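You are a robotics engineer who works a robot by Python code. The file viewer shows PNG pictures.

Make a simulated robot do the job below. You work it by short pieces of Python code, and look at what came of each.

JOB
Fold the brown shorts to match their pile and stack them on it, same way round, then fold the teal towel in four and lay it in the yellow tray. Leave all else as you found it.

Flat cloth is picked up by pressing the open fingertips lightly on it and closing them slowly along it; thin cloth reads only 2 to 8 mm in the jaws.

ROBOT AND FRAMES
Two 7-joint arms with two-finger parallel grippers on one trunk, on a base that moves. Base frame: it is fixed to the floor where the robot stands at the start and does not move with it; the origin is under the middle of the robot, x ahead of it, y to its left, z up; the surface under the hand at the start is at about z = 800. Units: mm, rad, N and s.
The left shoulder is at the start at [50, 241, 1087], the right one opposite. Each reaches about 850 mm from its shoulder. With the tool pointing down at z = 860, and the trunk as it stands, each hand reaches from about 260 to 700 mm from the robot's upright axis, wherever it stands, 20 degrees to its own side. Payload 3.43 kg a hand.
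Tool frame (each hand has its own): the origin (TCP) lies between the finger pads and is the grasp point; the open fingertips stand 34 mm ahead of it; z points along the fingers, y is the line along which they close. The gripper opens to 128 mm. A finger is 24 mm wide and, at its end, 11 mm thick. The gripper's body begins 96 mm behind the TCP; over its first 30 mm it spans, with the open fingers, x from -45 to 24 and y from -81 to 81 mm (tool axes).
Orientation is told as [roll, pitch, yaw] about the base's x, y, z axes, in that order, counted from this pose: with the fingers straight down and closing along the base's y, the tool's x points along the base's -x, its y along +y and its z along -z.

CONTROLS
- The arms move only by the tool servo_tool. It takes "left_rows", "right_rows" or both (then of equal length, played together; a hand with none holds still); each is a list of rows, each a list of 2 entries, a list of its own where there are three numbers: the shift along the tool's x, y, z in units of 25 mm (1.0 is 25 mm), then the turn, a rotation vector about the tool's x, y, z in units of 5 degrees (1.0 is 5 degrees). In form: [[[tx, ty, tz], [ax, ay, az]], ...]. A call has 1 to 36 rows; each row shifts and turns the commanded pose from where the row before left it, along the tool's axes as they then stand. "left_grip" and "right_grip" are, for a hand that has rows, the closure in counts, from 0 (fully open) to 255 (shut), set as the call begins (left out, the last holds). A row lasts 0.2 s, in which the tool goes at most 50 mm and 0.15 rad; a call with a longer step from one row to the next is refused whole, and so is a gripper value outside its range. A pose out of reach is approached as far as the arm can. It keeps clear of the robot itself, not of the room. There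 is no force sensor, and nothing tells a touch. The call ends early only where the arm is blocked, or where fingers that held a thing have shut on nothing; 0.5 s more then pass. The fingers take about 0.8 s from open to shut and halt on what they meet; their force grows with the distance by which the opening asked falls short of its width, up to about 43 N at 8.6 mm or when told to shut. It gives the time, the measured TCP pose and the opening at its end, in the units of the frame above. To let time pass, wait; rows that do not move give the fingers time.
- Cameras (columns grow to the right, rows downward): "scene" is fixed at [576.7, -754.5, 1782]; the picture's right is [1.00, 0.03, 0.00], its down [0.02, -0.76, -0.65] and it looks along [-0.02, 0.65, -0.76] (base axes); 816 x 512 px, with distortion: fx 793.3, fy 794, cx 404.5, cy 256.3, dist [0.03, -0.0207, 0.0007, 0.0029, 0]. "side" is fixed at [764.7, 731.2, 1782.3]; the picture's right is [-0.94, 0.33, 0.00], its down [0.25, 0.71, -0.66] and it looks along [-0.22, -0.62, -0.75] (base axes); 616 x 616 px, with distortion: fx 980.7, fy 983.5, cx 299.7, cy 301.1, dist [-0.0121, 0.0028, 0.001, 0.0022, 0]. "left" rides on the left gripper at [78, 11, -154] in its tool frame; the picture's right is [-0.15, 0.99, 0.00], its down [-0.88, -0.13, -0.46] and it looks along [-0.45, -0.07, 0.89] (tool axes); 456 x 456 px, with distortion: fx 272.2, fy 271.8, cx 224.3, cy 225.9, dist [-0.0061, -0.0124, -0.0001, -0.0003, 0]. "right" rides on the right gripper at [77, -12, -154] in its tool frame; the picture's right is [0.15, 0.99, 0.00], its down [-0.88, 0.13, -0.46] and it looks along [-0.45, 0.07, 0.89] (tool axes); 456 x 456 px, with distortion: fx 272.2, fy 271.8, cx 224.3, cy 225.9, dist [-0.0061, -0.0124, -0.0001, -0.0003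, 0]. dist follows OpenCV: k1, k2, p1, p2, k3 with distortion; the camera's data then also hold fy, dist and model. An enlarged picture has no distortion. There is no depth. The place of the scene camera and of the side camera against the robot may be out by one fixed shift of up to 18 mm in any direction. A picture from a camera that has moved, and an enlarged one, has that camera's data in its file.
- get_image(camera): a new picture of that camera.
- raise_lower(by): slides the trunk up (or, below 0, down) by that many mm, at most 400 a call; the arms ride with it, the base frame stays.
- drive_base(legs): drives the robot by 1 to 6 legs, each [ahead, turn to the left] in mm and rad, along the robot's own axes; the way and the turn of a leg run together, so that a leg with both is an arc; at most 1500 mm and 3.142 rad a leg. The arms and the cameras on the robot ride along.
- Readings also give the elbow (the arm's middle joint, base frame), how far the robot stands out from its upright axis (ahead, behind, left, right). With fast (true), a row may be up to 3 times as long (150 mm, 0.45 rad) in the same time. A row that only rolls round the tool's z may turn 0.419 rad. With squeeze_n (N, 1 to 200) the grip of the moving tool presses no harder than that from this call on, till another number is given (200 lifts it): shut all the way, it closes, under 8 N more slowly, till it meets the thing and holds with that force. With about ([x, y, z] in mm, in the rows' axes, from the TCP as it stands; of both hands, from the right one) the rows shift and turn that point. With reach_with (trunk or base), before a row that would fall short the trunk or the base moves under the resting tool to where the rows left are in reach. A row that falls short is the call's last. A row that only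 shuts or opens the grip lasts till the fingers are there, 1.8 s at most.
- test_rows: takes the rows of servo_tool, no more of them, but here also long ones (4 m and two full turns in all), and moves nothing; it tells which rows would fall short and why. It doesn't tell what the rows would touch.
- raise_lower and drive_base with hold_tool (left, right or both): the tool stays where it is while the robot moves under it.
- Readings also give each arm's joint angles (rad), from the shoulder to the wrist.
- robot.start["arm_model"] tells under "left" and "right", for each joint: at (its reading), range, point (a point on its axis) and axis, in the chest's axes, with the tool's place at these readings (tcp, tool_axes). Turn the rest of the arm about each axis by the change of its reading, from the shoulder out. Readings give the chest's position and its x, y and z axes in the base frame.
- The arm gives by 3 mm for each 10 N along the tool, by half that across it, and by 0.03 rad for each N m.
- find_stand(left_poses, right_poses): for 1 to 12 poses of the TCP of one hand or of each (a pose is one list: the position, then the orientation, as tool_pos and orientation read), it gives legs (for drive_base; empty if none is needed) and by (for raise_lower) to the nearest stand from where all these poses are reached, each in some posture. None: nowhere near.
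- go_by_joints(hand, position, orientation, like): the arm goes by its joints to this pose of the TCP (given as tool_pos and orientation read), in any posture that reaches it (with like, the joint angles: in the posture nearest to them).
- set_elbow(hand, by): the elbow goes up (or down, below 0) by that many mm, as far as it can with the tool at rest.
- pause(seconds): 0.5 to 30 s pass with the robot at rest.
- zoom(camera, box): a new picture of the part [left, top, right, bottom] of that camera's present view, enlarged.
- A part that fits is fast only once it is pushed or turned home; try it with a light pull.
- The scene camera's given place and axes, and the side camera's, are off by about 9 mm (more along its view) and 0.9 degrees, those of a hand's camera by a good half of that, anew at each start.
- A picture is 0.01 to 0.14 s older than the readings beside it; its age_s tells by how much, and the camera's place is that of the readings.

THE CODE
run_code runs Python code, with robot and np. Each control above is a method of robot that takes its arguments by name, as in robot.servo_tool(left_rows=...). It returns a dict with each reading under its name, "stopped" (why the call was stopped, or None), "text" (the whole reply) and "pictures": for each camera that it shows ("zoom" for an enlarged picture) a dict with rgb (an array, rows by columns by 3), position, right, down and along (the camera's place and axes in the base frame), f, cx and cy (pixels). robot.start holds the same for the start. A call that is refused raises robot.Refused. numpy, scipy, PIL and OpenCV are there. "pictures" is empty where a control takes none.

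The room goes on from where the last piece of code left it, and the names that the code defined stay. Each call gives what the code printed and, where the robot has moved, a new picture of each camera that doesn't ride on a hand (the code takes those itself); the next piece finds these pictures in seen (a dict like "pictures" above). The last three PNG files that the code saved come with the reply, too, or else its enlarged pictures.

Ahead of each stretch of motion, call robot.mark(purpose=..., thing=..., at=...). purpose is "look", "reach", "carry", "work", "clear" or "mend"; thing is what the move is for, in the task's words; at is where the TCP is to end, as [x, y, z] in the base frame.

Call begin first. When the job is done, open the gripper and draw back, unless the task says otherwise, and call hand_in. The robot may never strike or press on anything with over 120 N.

Request:
begin()

```text
The code runs in /workdir/runs/start0.
time_s: 0.0
left_tool_pos: [455.8, 296.5, 1043.3]
left_orientation: [-0.002, 0.0, 0.005]
left_gripper_width: 128.0
left_joint angles: [2.353, 0.857, -2.054, 1.606, -1.08, 1.695, -2.48]
left_elbow: [210.0, 464.0, 1233.0]
right_tool_pos: [432.0, -86.0, 976.6]
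right_orientation: [0.0, 0.0, -0.002]
right_gripper_width: 128.0
right_joint angles: [1.866, 0.468, -1.541, 1.709, -1.286, 1.693, -1.88]
right_elbow: [323.0, -363.0, 1170.0]
trunk travel left (down, up): [-258.0, 143.0]
robot x, y, heading: [0.7, 0.8, 0.0]
stands out: [500.0, 280.0, 540.0, 420.0]
chest position: [0.0, 0.0, 1086.9]
chest axes: [[1.0, 0.0, 0.0], [0.0, 1.0, 0.0], [0.0, 0.0, 1.0]]
at 0 s; pictures: scene, side
```

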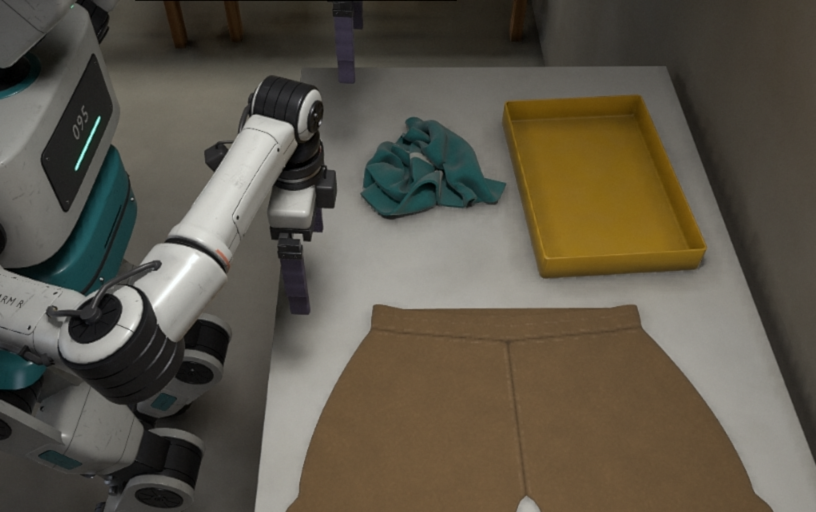

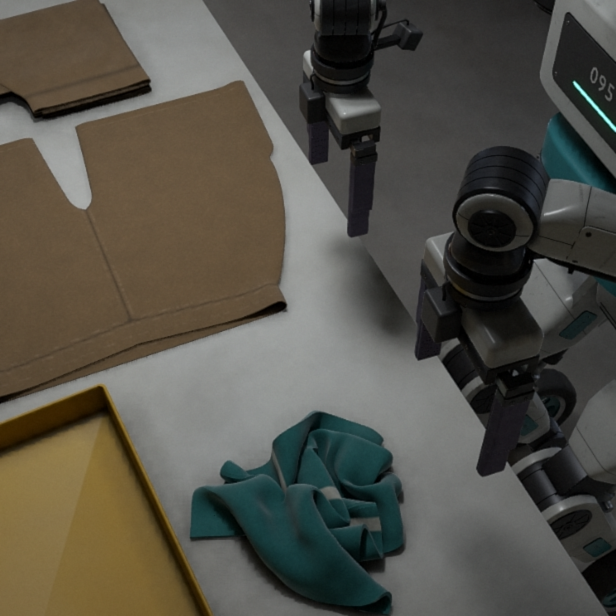

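```python
from PIL import Image
import cv2, json
print(robot.start.keys())
print({k:v for k,v in robot.start.items() if k not in ('pictures','text')})
P={}
for c in ['left','right','scene','side']:
    r=robot.get_image(camera=c); p=r['pictures'][c]; P[c]=p
    print(c,{k:v for k,v in p.items() if k!='rgb'})
Image.fromarray(np.hstack([P['left']['rgb'],P['right']['rgb']])).resize((1824,912),Image.LANCZOS).save('a.png')
z=robot.zoom(camera='side',box=[0,0,200,200])['pictures']['zoom']
Image.fromarray(z['rgb']).save('b.png')
print(z['rgb'].shape,{k:v for k,v in z.items() if k!='rgb'})
```

```text
dict_keys(['stopped', 'text', 'time_s', 'left_tool_pos', 'left_orientation', 'left_gripper_width', 'left_joint angles', 'left_elbow', 'right_tool_pos', 'right_orientation', 'right_gripper_width', 'right_joint angles', 'right_elbow', 'trunk travel left (down, up)', 'robot x, y, heading', 'stands out', 'chest position', 'chest axes', 'pictures', 'arm_model'])
{'stopped': None, 'time_s': 0.0, 'left_tool_pos': [455.8, 296.5, 1043.3], 'left_orientation': [-0.002, 0.0, 0.005], 'left_gripper_width': 128.0, 'left_joint angles': [2.353, 0.857, -2.054, 1.606, -1.08, 1.695, -2.48], 'left_elbow': [210.0, 464.0, 1233.0], 'right_tool_pos': [432.0, -86.0, 976.6], 'right_orientation': [0.0, 0.0, -0.002], 'right_gripper_width': 128.0, 'right_joint angles': [1.866, 0.468, -1.541, 1.709, -1.286, 1.693, -1.88], 'right_elbow': [323.0, -363.0, 1170.0], 'trunk travel left (down, up)': [-258.0, 143.0], 'robot x, y, heading': [0.7, 0.8, 0.0], 'stands out': [500.0, 280.0, 540.0, 420.0], 'chest position': [0.0, 0.0, 1086.9], 'chest axes': [[1.0, 0.0, 0.0], [0.0, 1.0, 0.0], [0.0, 0.0, 1.0]], 'arm_model': {'left': {'at': [2.35201, 0.85765, -2.05443, 1.60658, -1.08123, 1.69402, -2.47941], 'range': [[-1.15192,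 2.96706], [-0.40143, 2.56563], [-2.56563, 2.56563], [0.03491, 2.51327], [-2.86234, 2.86234], [-2.00713, 2.00713], [-3.00197, 3.00197]], 'point': [[50.0, 176.8, 0.0], [50.0, 241.2, 0.0], [93.2, 311.5, 42.8], [210.1, 464.0, 145.6], [295.3, 420.6, 166.9], [455.6, 297.0, 192.4], [455.7, 296.8, 137.4]], 'axis': [[0.0, -1.0, 0.0], [-0.7042, 0.0, 0.71], [-0.4645, -0.7563, -0.4607], [0.3738, 0.3042, -0.8762], [-0.7857, 0.6059, -0.1248], [0.6108, 0.7918, -0.0013], [-0.0008, 0.0022, 1.0]], 'slides': [False, False, False, False, False, False, False], 'tcp': [455.8, 296.4, -43.6], 'tool_axes': [[-1.0, -0.0051, -0.0007], [-0.0051, 1.0, -0.0022], [0.0008, -0.0022, -1.0]]}, 'right': {'at': [1.86541, 0.46845, -1.54165, 1.7078, -1.28613, 1.69227, -1.87955], 'range': [[-1.15192, 2.96706], [-0.40143, 2.56563], [-2.56563, 2.56563], [0.03491, 2.51327], [-2.86234, 2.86234], [-2.00713, 2.00713], [-3.00197, 3.00197]], 'point': [[50.0, -176.7, 0.0], [50.0, -241.1, 0.0], [129.4, -283.1, 24.1], [323.2, -363.3, 83.5], [370.3, -279.0, 100.8], [432.1, -86.2, 125.7], [432.1, -86.2, 70.7]], 'axis': [[0.0, -1.0, 0.0], [0.2903, 0.0, -0.9569], [0.8539, -0.4515, 0.2591], [-0.3028, -0.026, 0.9527], [0.3027, 0.9452, 0.122], [-0.9524, 0.305, 0.0004], [-0.0001, 0.0008, -1.0]], 'slides': [False, False, False, False, False, False, False], 'tcp': [432.0, -86.0, -110.3], 'tool_axes': [[-1.0, 0.0012, 0.0001], [0.0012, 1.0, 0.0008], [-0.0001, 0.0008, -1.0]]}}}
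left {'position': array([ 376.9,  307.7, 1197. ]), 'right': array([ 0.1417,  0.9899, -0.0024]), 'down': array([ 0.8813, -0.1251,  0.4557]), 'along': array([ 0.4507, -0.0667, -0.8901]), 'f': 272.2, 'cx': 224.3, 'cy': 225.9, 'fy': 271.8, 'dist': array([-0.0061, -0.0124, -0.0001, -0.0003,  0.    ]), 'model': 'radial', 'age_s': 0.024}
right {'position': array([ 352.9,  -97.7, 1131.6]), 'right': array([-1.449e-01,  9.894e-01,  8.000e-04]), 'down': array([0.8814, 0.1288, 0.4545]), 'along': array([ 0.4497,  0.0665, -0.8907]), 'f': 272.2, 'cx': 224.3, 'cy': 225.9, 'fy': 271.8, 'dist': array([-0.0061, -0.0124, -0.0001, -0.0003,  0.    ]), 'model': 'radial', 'age_s': 0.032}
scene {'position': array([ 576.7, -754.5, 1782. ]), 'right': array([0.9996, 0.0274, 0.    ]), 'down': array([ 0.0209, -0.7621, -0.6472]), 'along': array([-0.0178,  0.6469, -0.7623]), 'f': 793.3, 'cx': 404.5, 'cy': 256.3, 'fy': 794.0, 'dist': array([ 0.03  , -0.0207,  0.0007,  0.0029,  0.    ]), 'model': 'radial', 'age_s': 0.096}
side {'position': array([ 764.7,  731.2, 1782.3]), 'right': array([-0.9428,  0.3333,  0.    ]), 'down': array([ 0.2512,  0.7107, -0.6571]), 'along': array([-0.219 , -0.6196, -0.7538]), 'f': 980.7, 'cx': 299.7, 'cy': 301.1, 'fy': 983.5, 'dist': array([-0.0121,  0.0028,  0.001 ,  0.0022,  0.    ]), 'model': 'radial', 'age_s': 0.07}
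(616, 616, 3) {'position': array([ 764.7,  731.2, 1782.3]), 'right': array([-0.9428,  0.3333,  0.    ]), 'down': array([ 0.2512,  0.7107, -0.6571]), 'along': array([-0.219 , -0.6196, -0.7538]), 'f': 2997.5, 'cx': 921.0, 'cy': 923.2, 'age_s': 0.07}
at 0 s; pictures: a.png, b.png
```

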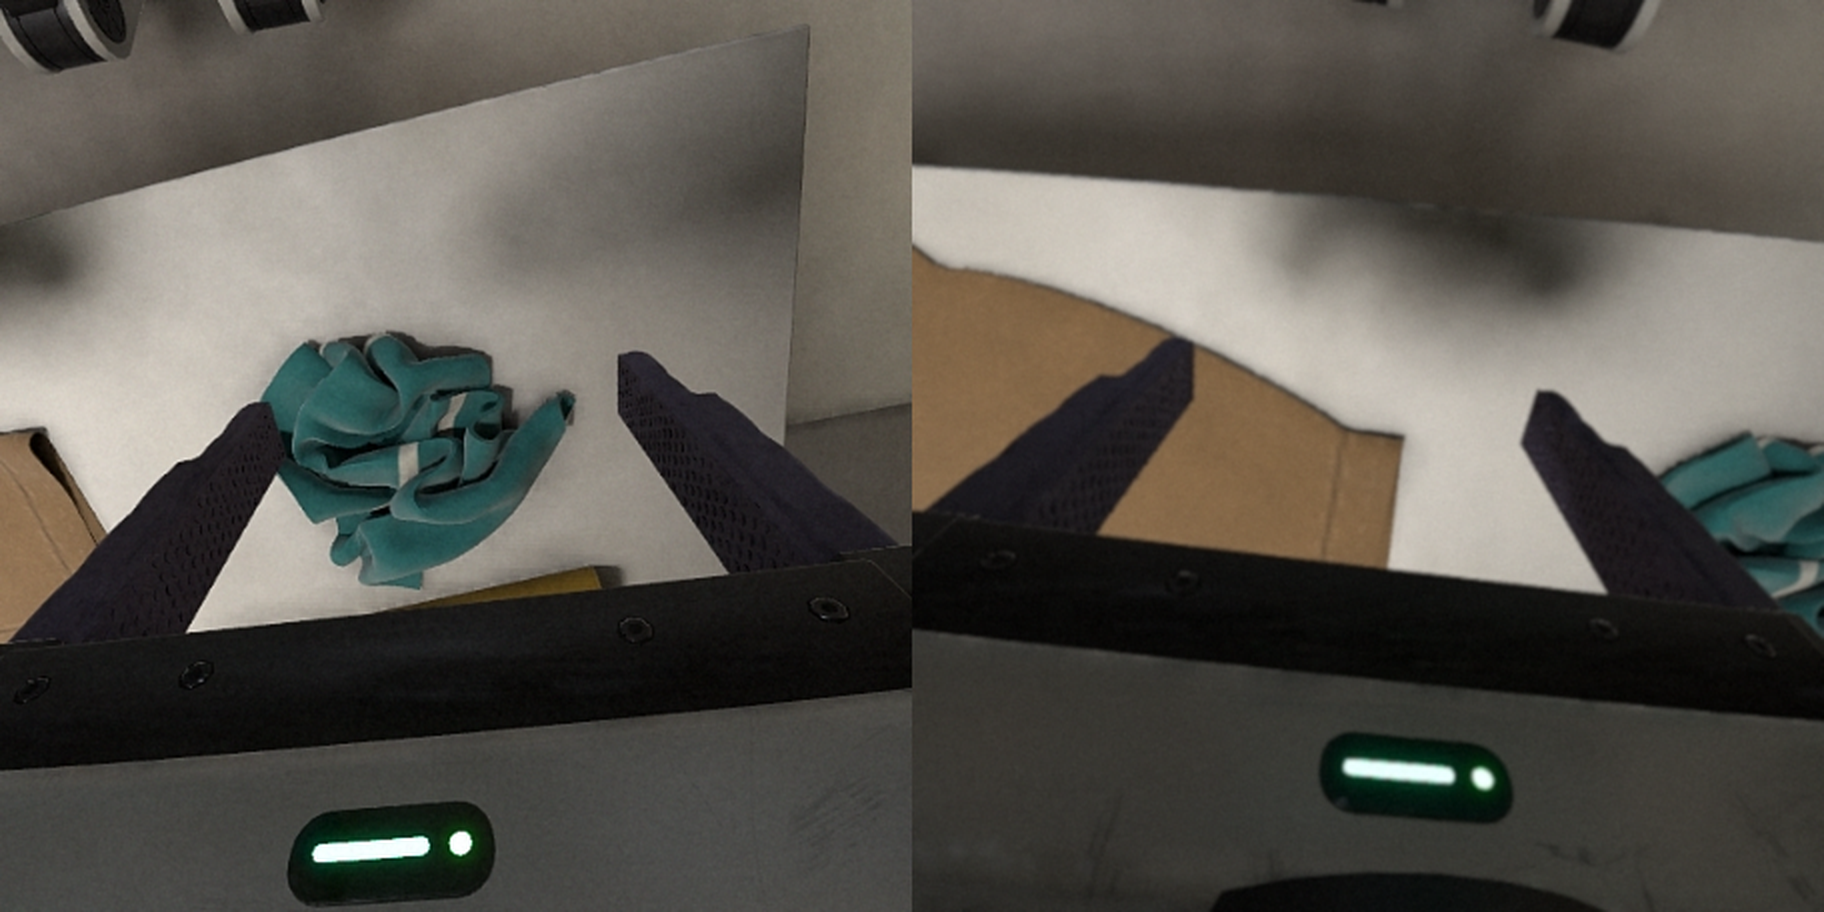

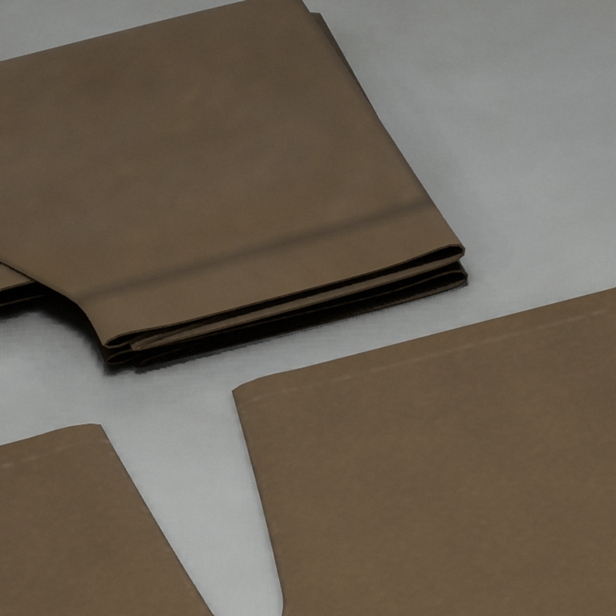

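```python
def proj(p,X):
    X=np.asarray(X,float); d=X-p['position']
    z=d@p['along']; x=(d@p['right'])/z; y=(d@p['down'])/z
    if 'dist' in p and p['dist'] is not None:
        k1,k2,p1,p2,k3=p['dist']; r2=x*x+y*y; rad=1+k1*r2+k2*r2**2+k3*r2**3
        x,y=x*rad+2*p1*x*y+p2*(r2+2*x*x), y*rad+p1*(r2+2*y*y)+2*p2*x*y
    return np.stack([p['f']*x+p['cx'],p.get('fy',p['f'])*y+p['cy']],-1)
def ray(p,uv):
    K=np.array([[p['f'],0,p['cx']],[0,p.get('fy',p['f']),p['cy']],[0,0,1.]])
    xy=cv2.undistortPoints(np.array(uv,float).reshape(-1,1,2),K,np.array(p.get('dist',np.zeros(5)),float)).reshape(-1,2)
    d=xy[:,:1]*p['right']+xy[:,1:]*p['down']+p['along']
    return d/np.linalg.norm(d,axis=1,keepdims=True)
def bp(p,uv,z=800):
    d=ray(p,uv); t=(z-p['position'][2])/d[:,2]
    return p['position']+d*t[:,None]
def tri(obs):
    A=np.zeros((3,3));b=np.zeros(3)
    for p,uv in obs:
        d=ray(p,uv)[0]; M=np.eye(3)-np.outer(d,d); A+=M;b+=M@p['position']
    X=np.linalg.solve(A,b)
    return X,[float(np.linalg.norm(np.cross(X-p['position'],ray(p,uv)[0]))) for p,uv in obs]
def ortho(p,xr=(250,1150),yr=(-1100,700),z=800,s=1.0,grid=100):
    # picture up = +x, picture left = +y
    xs=np.arange(xr[1],xr[0],-1/s); ys=np.arange(yr[1],yr[0],-1/s)
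    Y,X=np.meshgrid(ys,xs); W=np.stack([X,Y,np.full_like(X,z)],-1)
    uv=proj(p,W).astype(np.float32)
    dz=(W-p['position'])@p['along']
    im=cv2.remap(np.ascontiguousarray(p['rgb']),uv[...,0],uv[...,1],cv2.INTER_CUBIC)
    im[dz<=0]=0
    d=W-p['position']; r2=((d@p['right'])**2+(d@p['down'])**2)/dz**2
    im[r2>1.6]=0
    im=np.ascontiguousarray(im)
    if grid:
        ov=im.copy()
        for x in range(int(np.ceil(xr[0]/grid))*grid,xr[1],grid):
            r=int(round((xr[1]-x)*s)); cv2.line(ov,(0,r),(im.shape[1],r),(255,255,255),1); cv2.putText(im,str(x),(2,r-2),0,0.45,(255,255,0),1); cv2.putText(ov,str(x),(2,r-2),0,0.45,(255,255,0),1)
        for y in range(int(np.ceil(yr[0]/grid))*grid,yr[1],grid):
            c=int(round((yr[1]-y)*s)); cv2.line(ov,(c,0),(c,im.shape[0]),(255,255,255),1); cv2.putText(im,str(y),(c+2,12),0,0.45,(255,255,0),1); cv2.putText(ov,str(y),(c+2,12),0,0.45,(255,255,0),1)
        im=cv2.addWeighted(im,0.75,ov,0.25,0)
    return im
def save(im,n): Image.fromarray(im).save(n)
save(ortho(P['scene']),'a.png'); save(ortho(P['side']),'b.png')
save(np.vstack([ortho(P['left'],yr=(-600,700),xr=(250,900)),ortho(P['right'],yr=(-600,700),xr=(250,900))]),'c.png')
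```

```text
at 0 s; pictures: a.png, b.png, c.png
```

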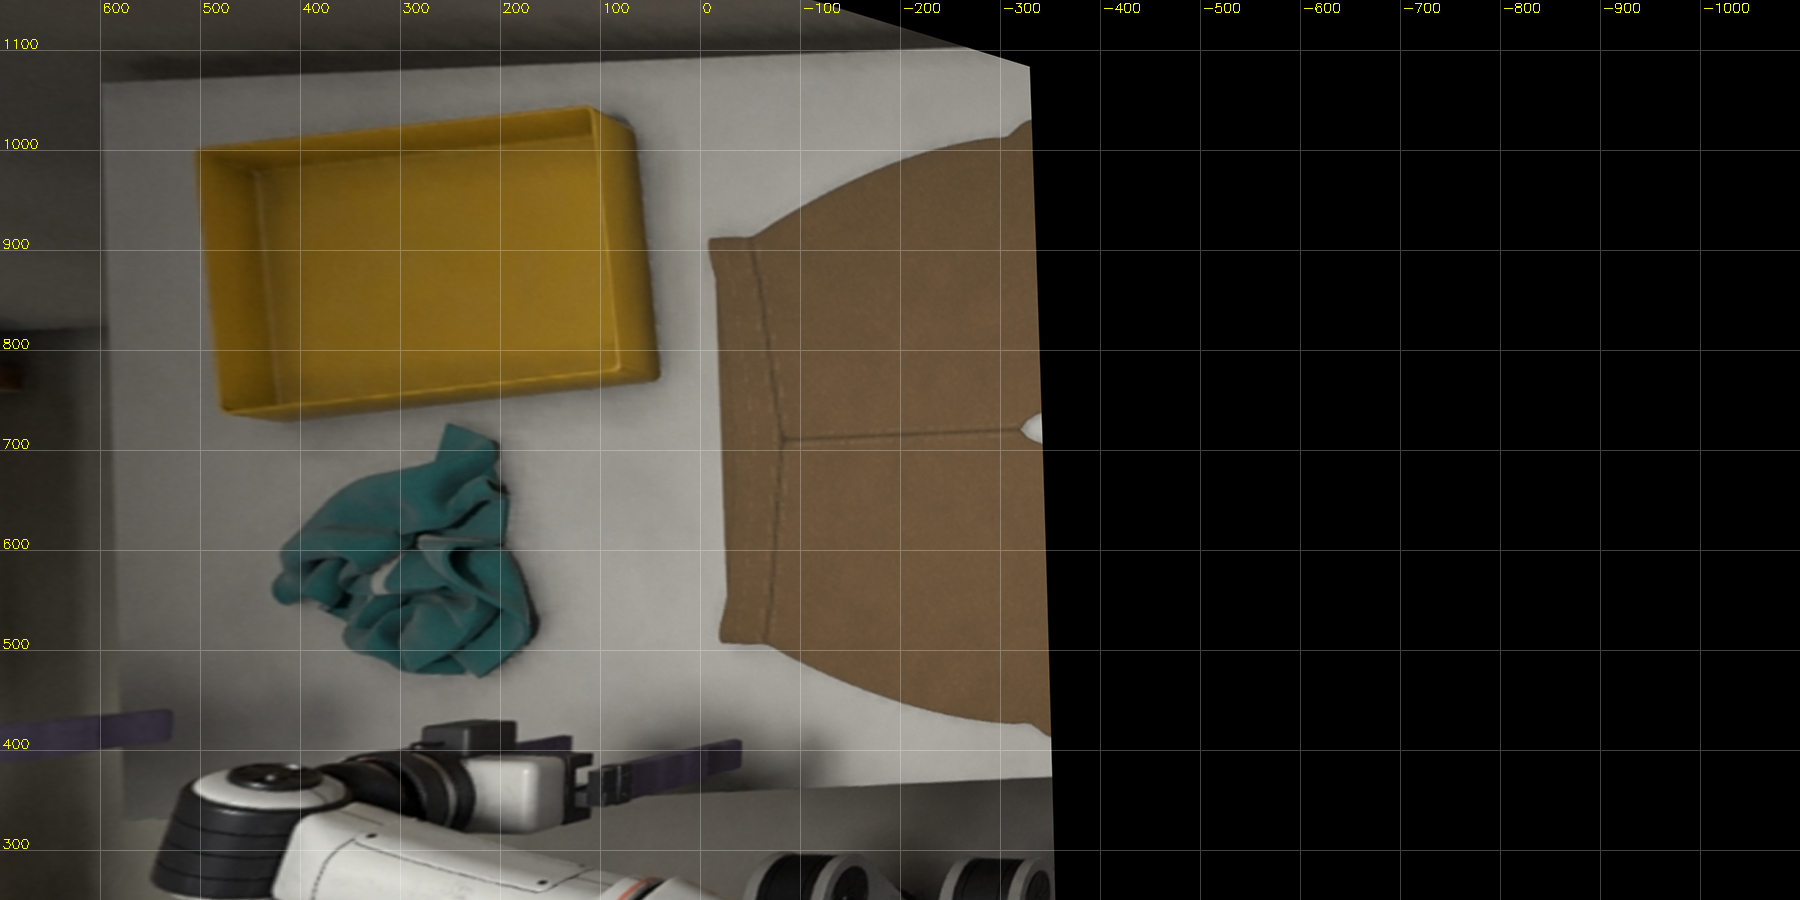

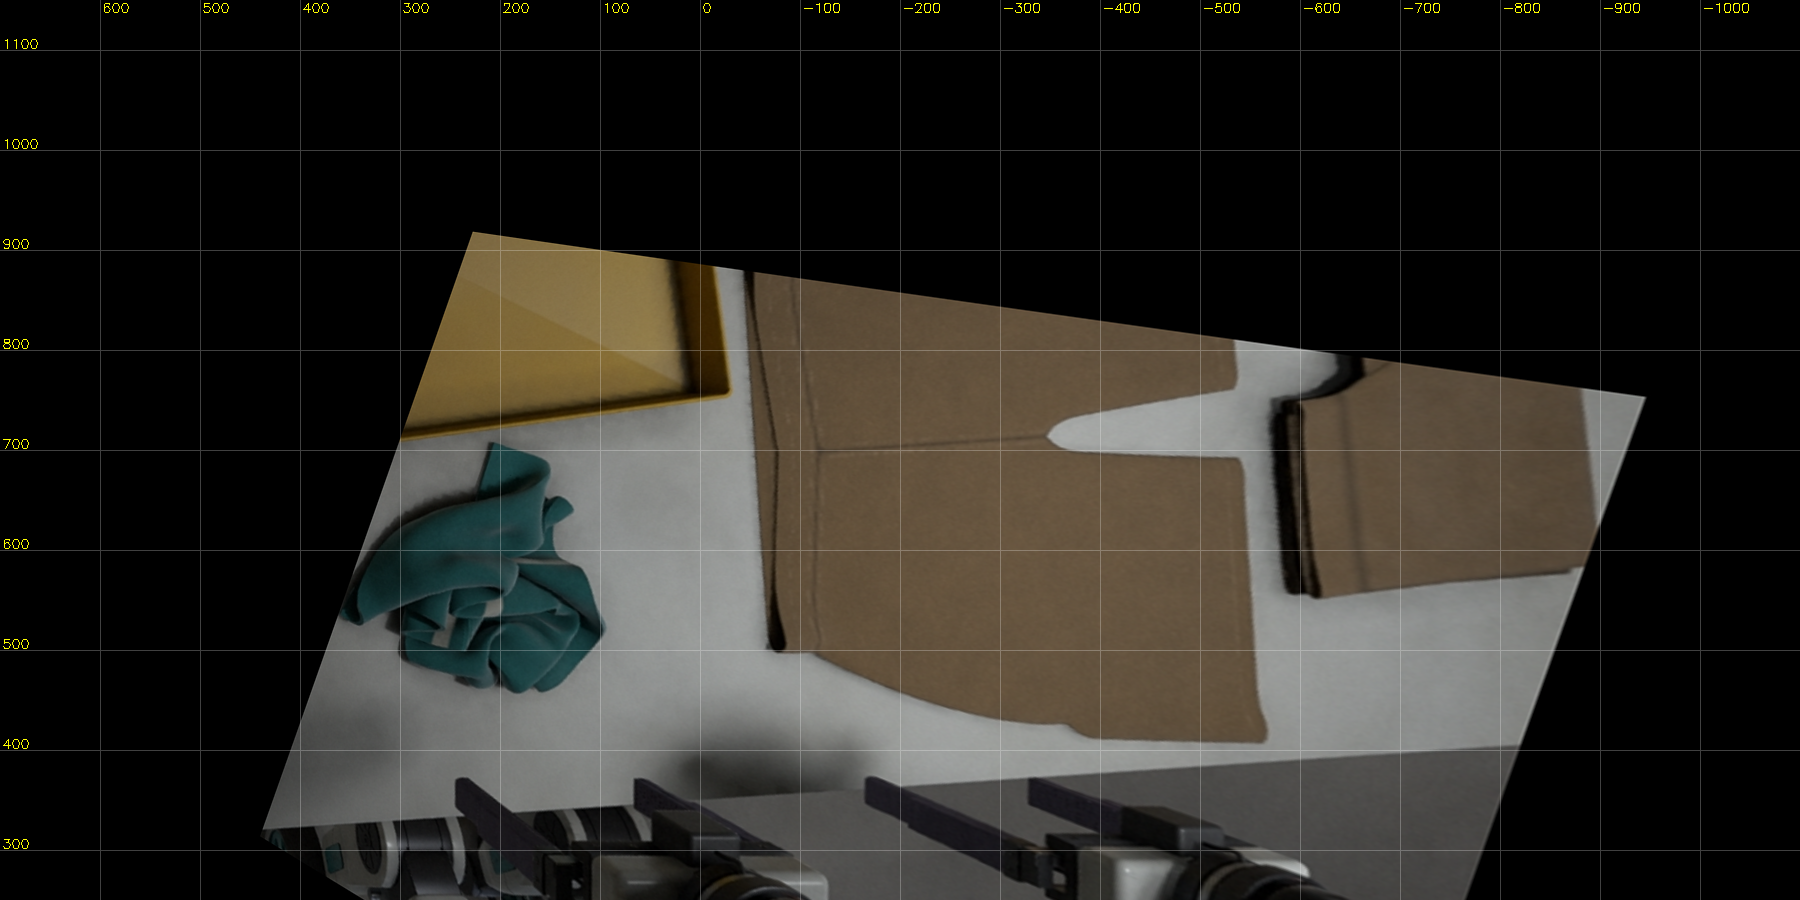

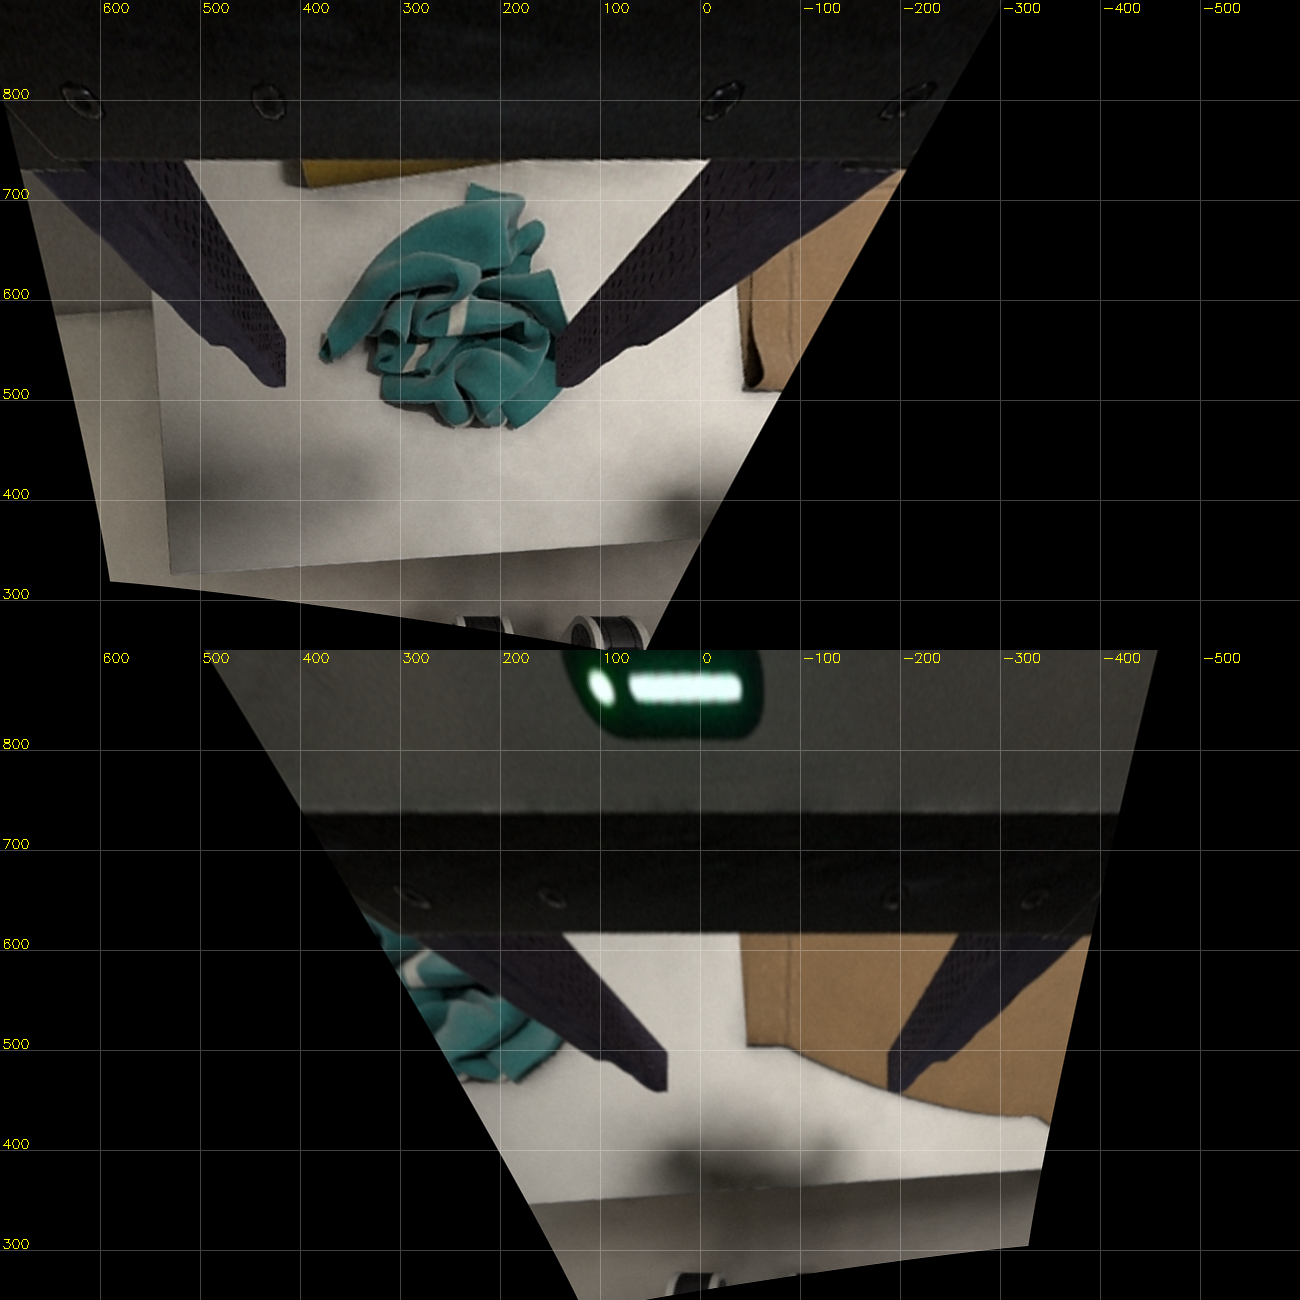

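```python
def zm(cam,box):
    return robot.zoom(camera=cam,box=list(box))['pictures']['zoom']
def gam(im,g=0.6): return (255*(im/255.)**g).astype(np.uint8)
z1=zm('side',[0,50,100,150]); z2=zm('side',[70,30,170,130]); z3=zm('side',[40,0,140,100]); z4=zm('side',[200,250,300,350])
save(gam(np.vstack([np.hstack([z1['rgb'],z2['rgb']]),np.hstack([z3['rgb'],z4['rgb']])])),'a.png')
z5=zm('side',[170,380,420,616]); z6=zm('left',[120,150,300,310]); z7=zm('scene',[350,100,520,230])
save(gam(z5['rgb'],.8),'b.png'); save(cv2.resize(gam(z6['rgb'],.8),None,fx=2,fy=2,interpolation=cv2.INTER_CUBIC),'c.png')
```

```text
at 0 s; pictures: a.png, b.png, c.png
```

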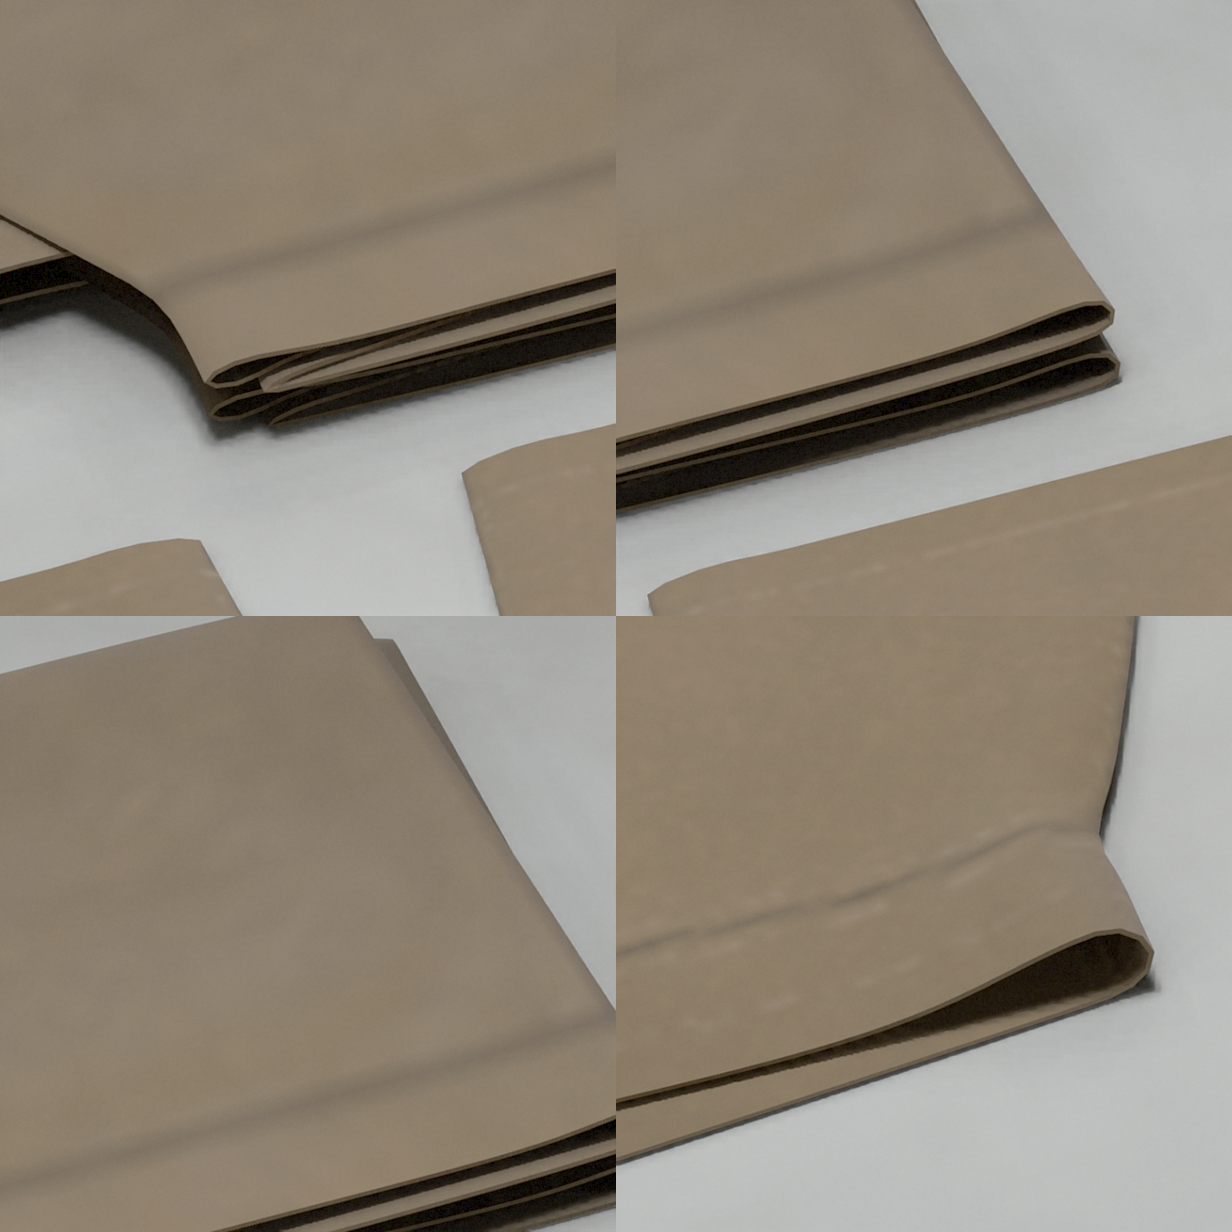

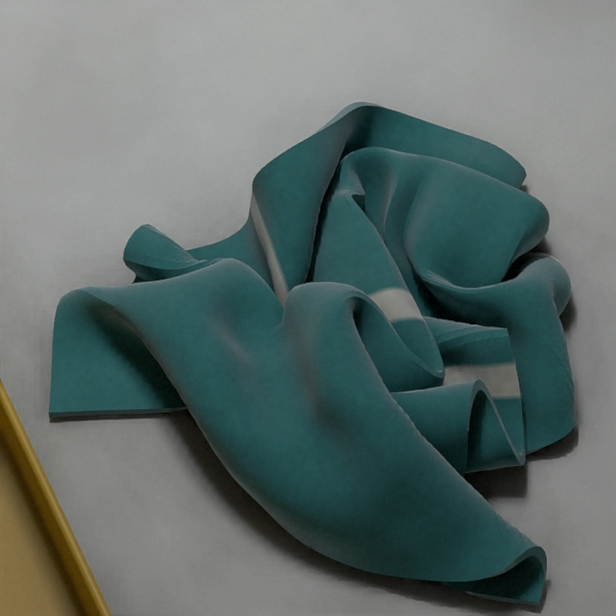

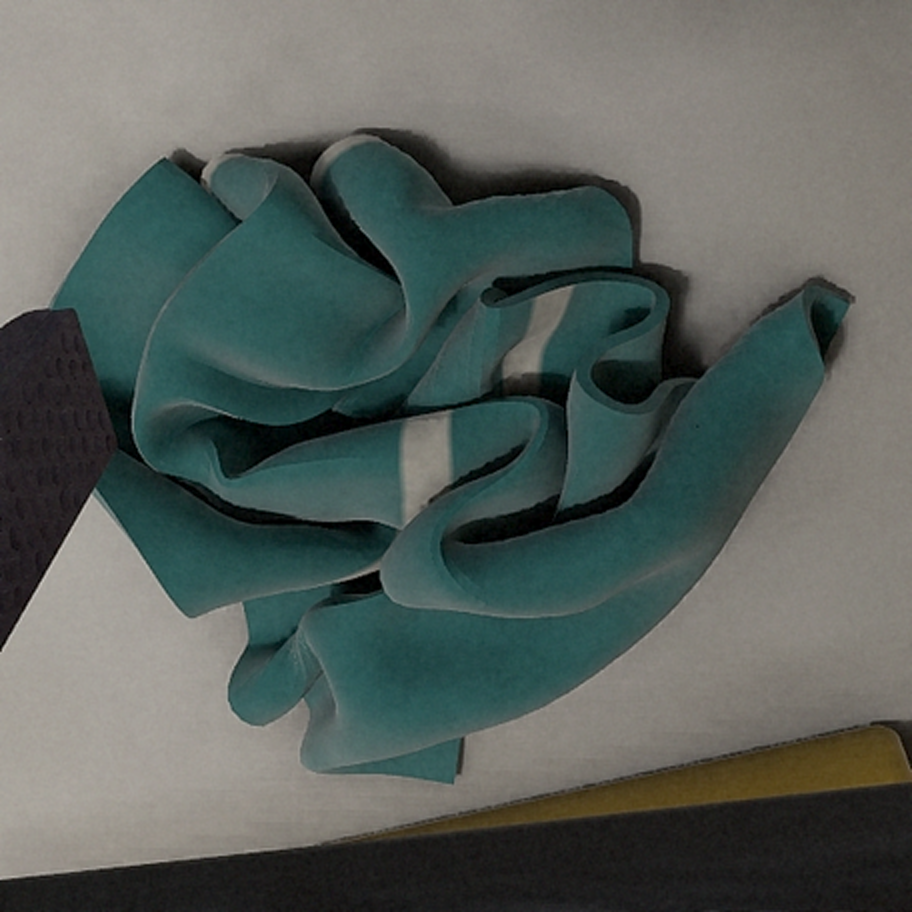

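```python
from scipy.spatial.transform import Rotation as Rot
R0=np.array([[-1,0,0],[0,1,0],[0,0,-1.]])
def Rof(o): return Rot.from_euler('xyz',o).as_matrix()@R0
def oof(R): return Rot.from_matrix(R@R0.T).as_euler('xyz')
S=robot.start
def tipcorners(h,s=None):
    s=s or S
    p=np.array(s[h+'_tool_pos']);R=Rof(s[h+'_orientation']);w=s[h+'_gripper_width']/2
    return {(sy,sx,o):p+R@np.array([sx*12,sy*(w+o*11),34]) for sy in(-1,1) for sx in(-1,1) for o in(0,1)}
def tile(cam,c,half=25,size=400,marks=(),g=0.6):
    H,W=P[cam]['rgb'].shape[:2]
    x0=int(np.clip(c[0]-half,0,W-2*half));y0=int(np.clip(c[1]-half,0,H-2*half))
    z=zm(cam,[x0,y0,x0+2*half,y0+2*half])
    im=gam(z['rgb'],g); h,w=im.shape[:2]; s=size/h
    im=cv2.resize(im,(int(round(w*s)),size),interpolation=cv2.INTER_AREA if s<1 else cv2.INTER_CUBIC)
    z2=dict(z); z2['f']=z['f']*s; z2['cx']=(z['cx']+.5)*s-.5; z2['cy']=(z['cy']+.5)*s-.5; z2['rgb']=im
    for m in marks:
        u=proj(z2,m); cv2.circle(im,(int(round(u[0])),int(round(u[1]))),2,(255,0,0),-1)
    return z2
T=[]
for cam,h,sy in [('side','left',1),('side','left',-1),('side','right',1),('side','right',-1),('scene','right',-1),('scene','left',-1),('left','left',1),('left','left',-1),('right','right',1),('right','right',-1)]:
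    tc=tipcorners(h); ms=[v for k,v in tc.items() if k[0]==sy]
    c=proj(P[cam],np.mean(ms,0)); T.append(tile(cam,c,half=30,marks=ms))
    print(cam,h,sy,T[-1]['rgb'].shape,{k:np.round(proj(T[-1],v)).tolist() for k,v in tc.items() if k[0]==sy})
def sheet(T,n=4,size=400):
    ims=[t['rgb'][:size,:size] for t in T]
    ims=[np.pad(i,((0,size-i.shape[0]),(0,size-i.shape[1]),(0,0))) for i in ims]
    while len(ims)%n: ims.append(np.zeros_like(ims[0]))
    return np.vstack([np.hstack(ims[i:i+n]) for i in range(0,len(ims),n)])
save(sheet(T),'a.png')
```

```text
side left 1 (400, 400, 3) {(1, -1, 0): [106.0, 197.0], (1, -1, 1): [143.0, 266.0], (1, 1, 0): [267.0, 144.0], (1, 1, 1): [305.0, 212.0]}
side left -1 (400, 400, 3) {(-1, -1, 0): [147.0, 255.0], (-1, -1, 1): [116.0, 198.0], (-1, 1, 0): [296.0, 211.0], (-1, 1, 1): [265.0, 154.0]}
side right 1 (400, 400, 3) {(1, -1, 0): [131.0, 201.0], (1, -1, 1): [153.0, 243.0], (1, 1, 0): [255.0, 169.0], (1, 1, 1): [278.0, 211.0]}
side right -1 (400, 400, 3) {(-1, -1, 0): [157.0, 233.0], (-1, -1, 1): [138.0, 197.0], (-1, 1, 0): [275.0, 205.0], (-1, 1, 1): [255.0, 169.0]}
scene right -1 (400, 640, 3) {(-1, -1, 0): [389.0, 184.0], (-1, -1, 1): [383.0, 230.0], (-1, 1, 0): [266.0, 181.0], (-1, 1, 1): [260.0, 227.0]}
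scene left -1 (400, 640, 3) {(-1, -1, 0): [380.0, 185.0], (-1, -1, 1): [377.0, 215.0], (-1, 1, 0): [276.0, 184.0], (-1, 1, 1): [272.0, 214.0]}
left left 1 (400, 400, 3) {(1, -1, 0): [156.0, 310.0], (1, -1, 1): [254.0, 297.0], (1, 1, 0): [155.0, 107.0], (1, 1, 1): [259.0, 92.0]}
left left -1 (400, 400, 3) {(-1, -1, 0): [276.0, 289.0], (-1, -1, 1): [185.0, 301.0], (-1, 1, 0): [216.0, 102.0], (-1, 1, 1): [121.0, 115.0]}
right right 1 (400, 400, 3) {(1, -1, 0): [128.0, 288.0], (1, -1, 1): [218.0, 300.0], (1, 1, 0): [187.0, 103.0], (1, 1, 1): [281.0, 116.0]}
right right -1 (400, 400, 3) {(-1, -1, 0): [255.0, 310.0], (-1, -1, 1): [157.0, 296.0], (-1, 1, 0): [256.0, 107.0], (-1, 1, 1): [152.0, 93.0]}
at 0 s; pictures: a.png
```

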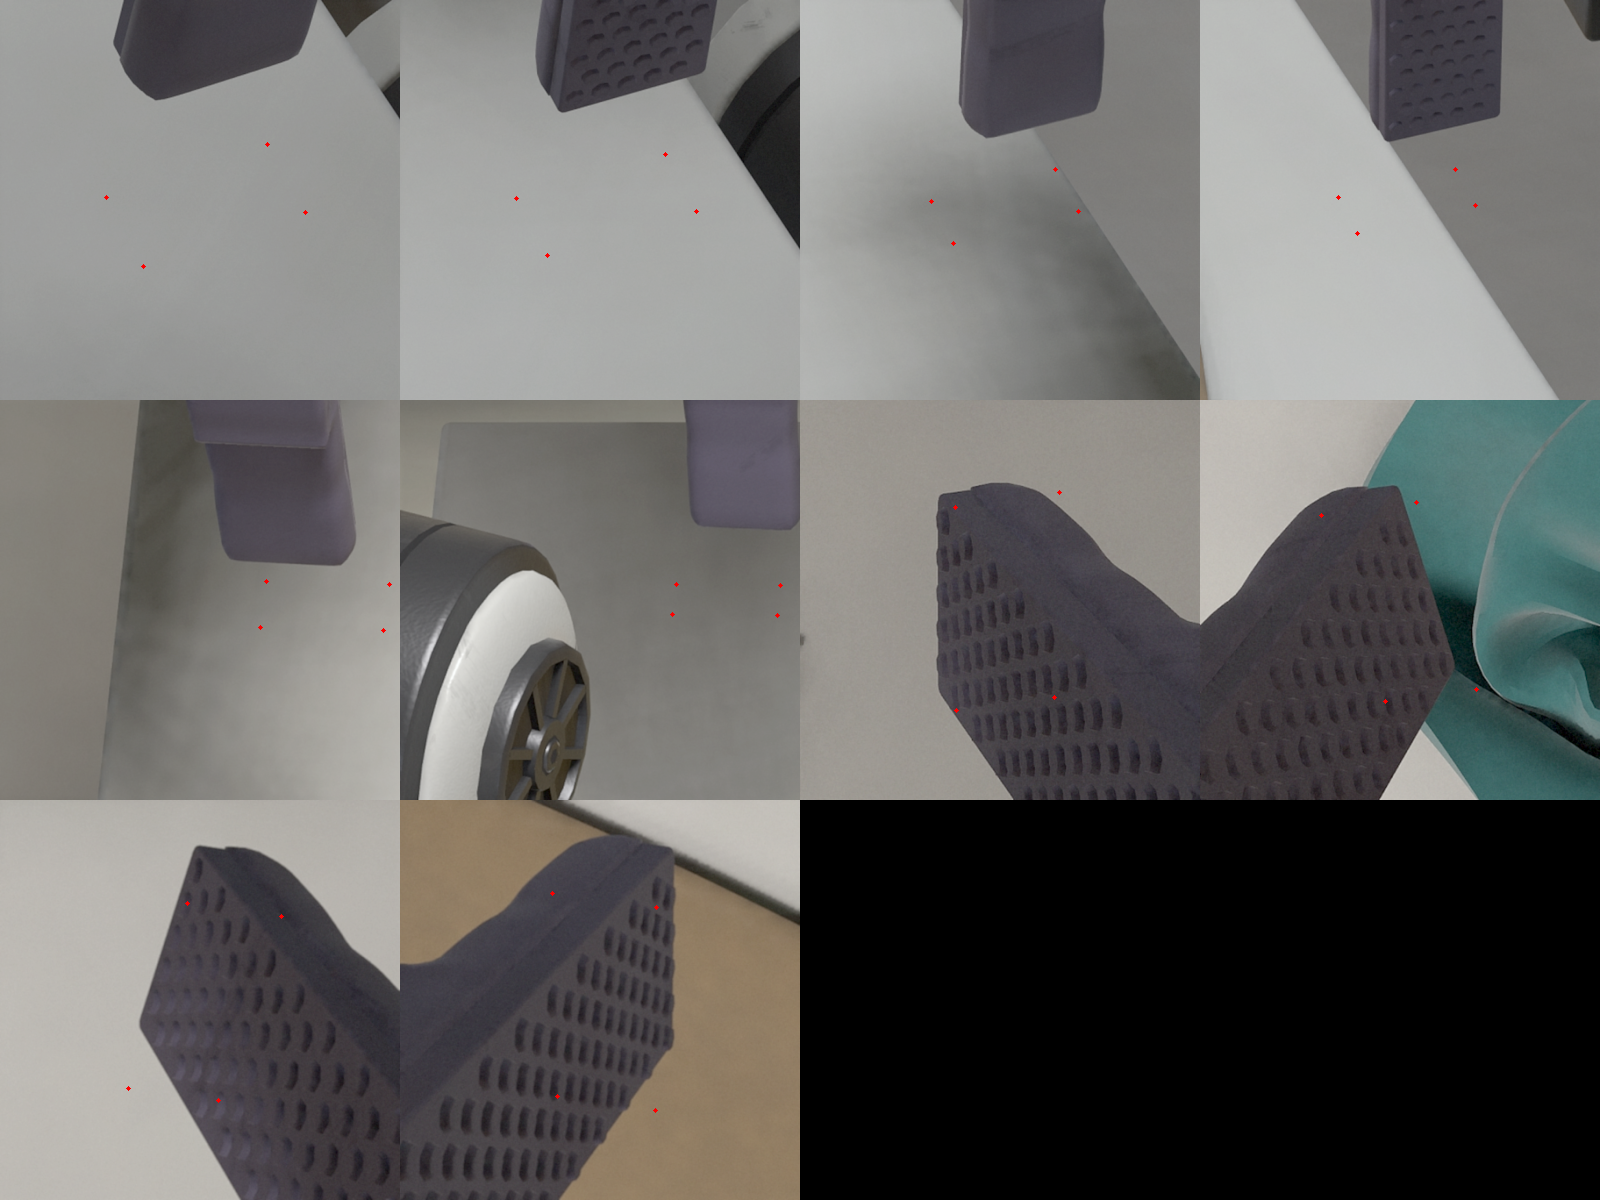

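```python
TF=T
L=[('side',(285,308)),('scene',(374,307)),('left',(15,215)),('right',(245,218)),
   ('side',(191,538)),('scene',(506,184)),('left',(210,294)),('left',(403,15)),
   ('scene',(303,68)),('side',(85,208)),('scene',(527,495)),('side',(130,320)),
   ('scene',(509,340)),('side',(271,155)),('scene',(298,495)),('right',(20,133))]
TL=[]
for cam,c in L:
    if cam=='scene':
        x0=int(np.clip(c[0]-40,0,816-80));y0=int(np.clip(c[1]-25,0,512-50))
        z=zm(cam,[x0,y0,x0+80,y0+50]); im=gam(z['rgb']); s=400/im.shape[0]
        im=cv2.resize(im,None,fx=s,fy=s,interpolation=cv2.INTER_AREA); o=(im.shape[1]-400)//2
        z2=dict(z); z2['f']=z['f']*s; z2['cx']=(z['cx']+.5)*s-.5-o; z2['cy']=(z['cy']+.5)*s-.5; z2['rgb']=im[:,o:o+400]; TL.append(z2)
    else: TL.append(tile(cam,c,half=25))
save(sheet(TL),'a.png')
```

```text
at 0 s; pictures: a.png
```

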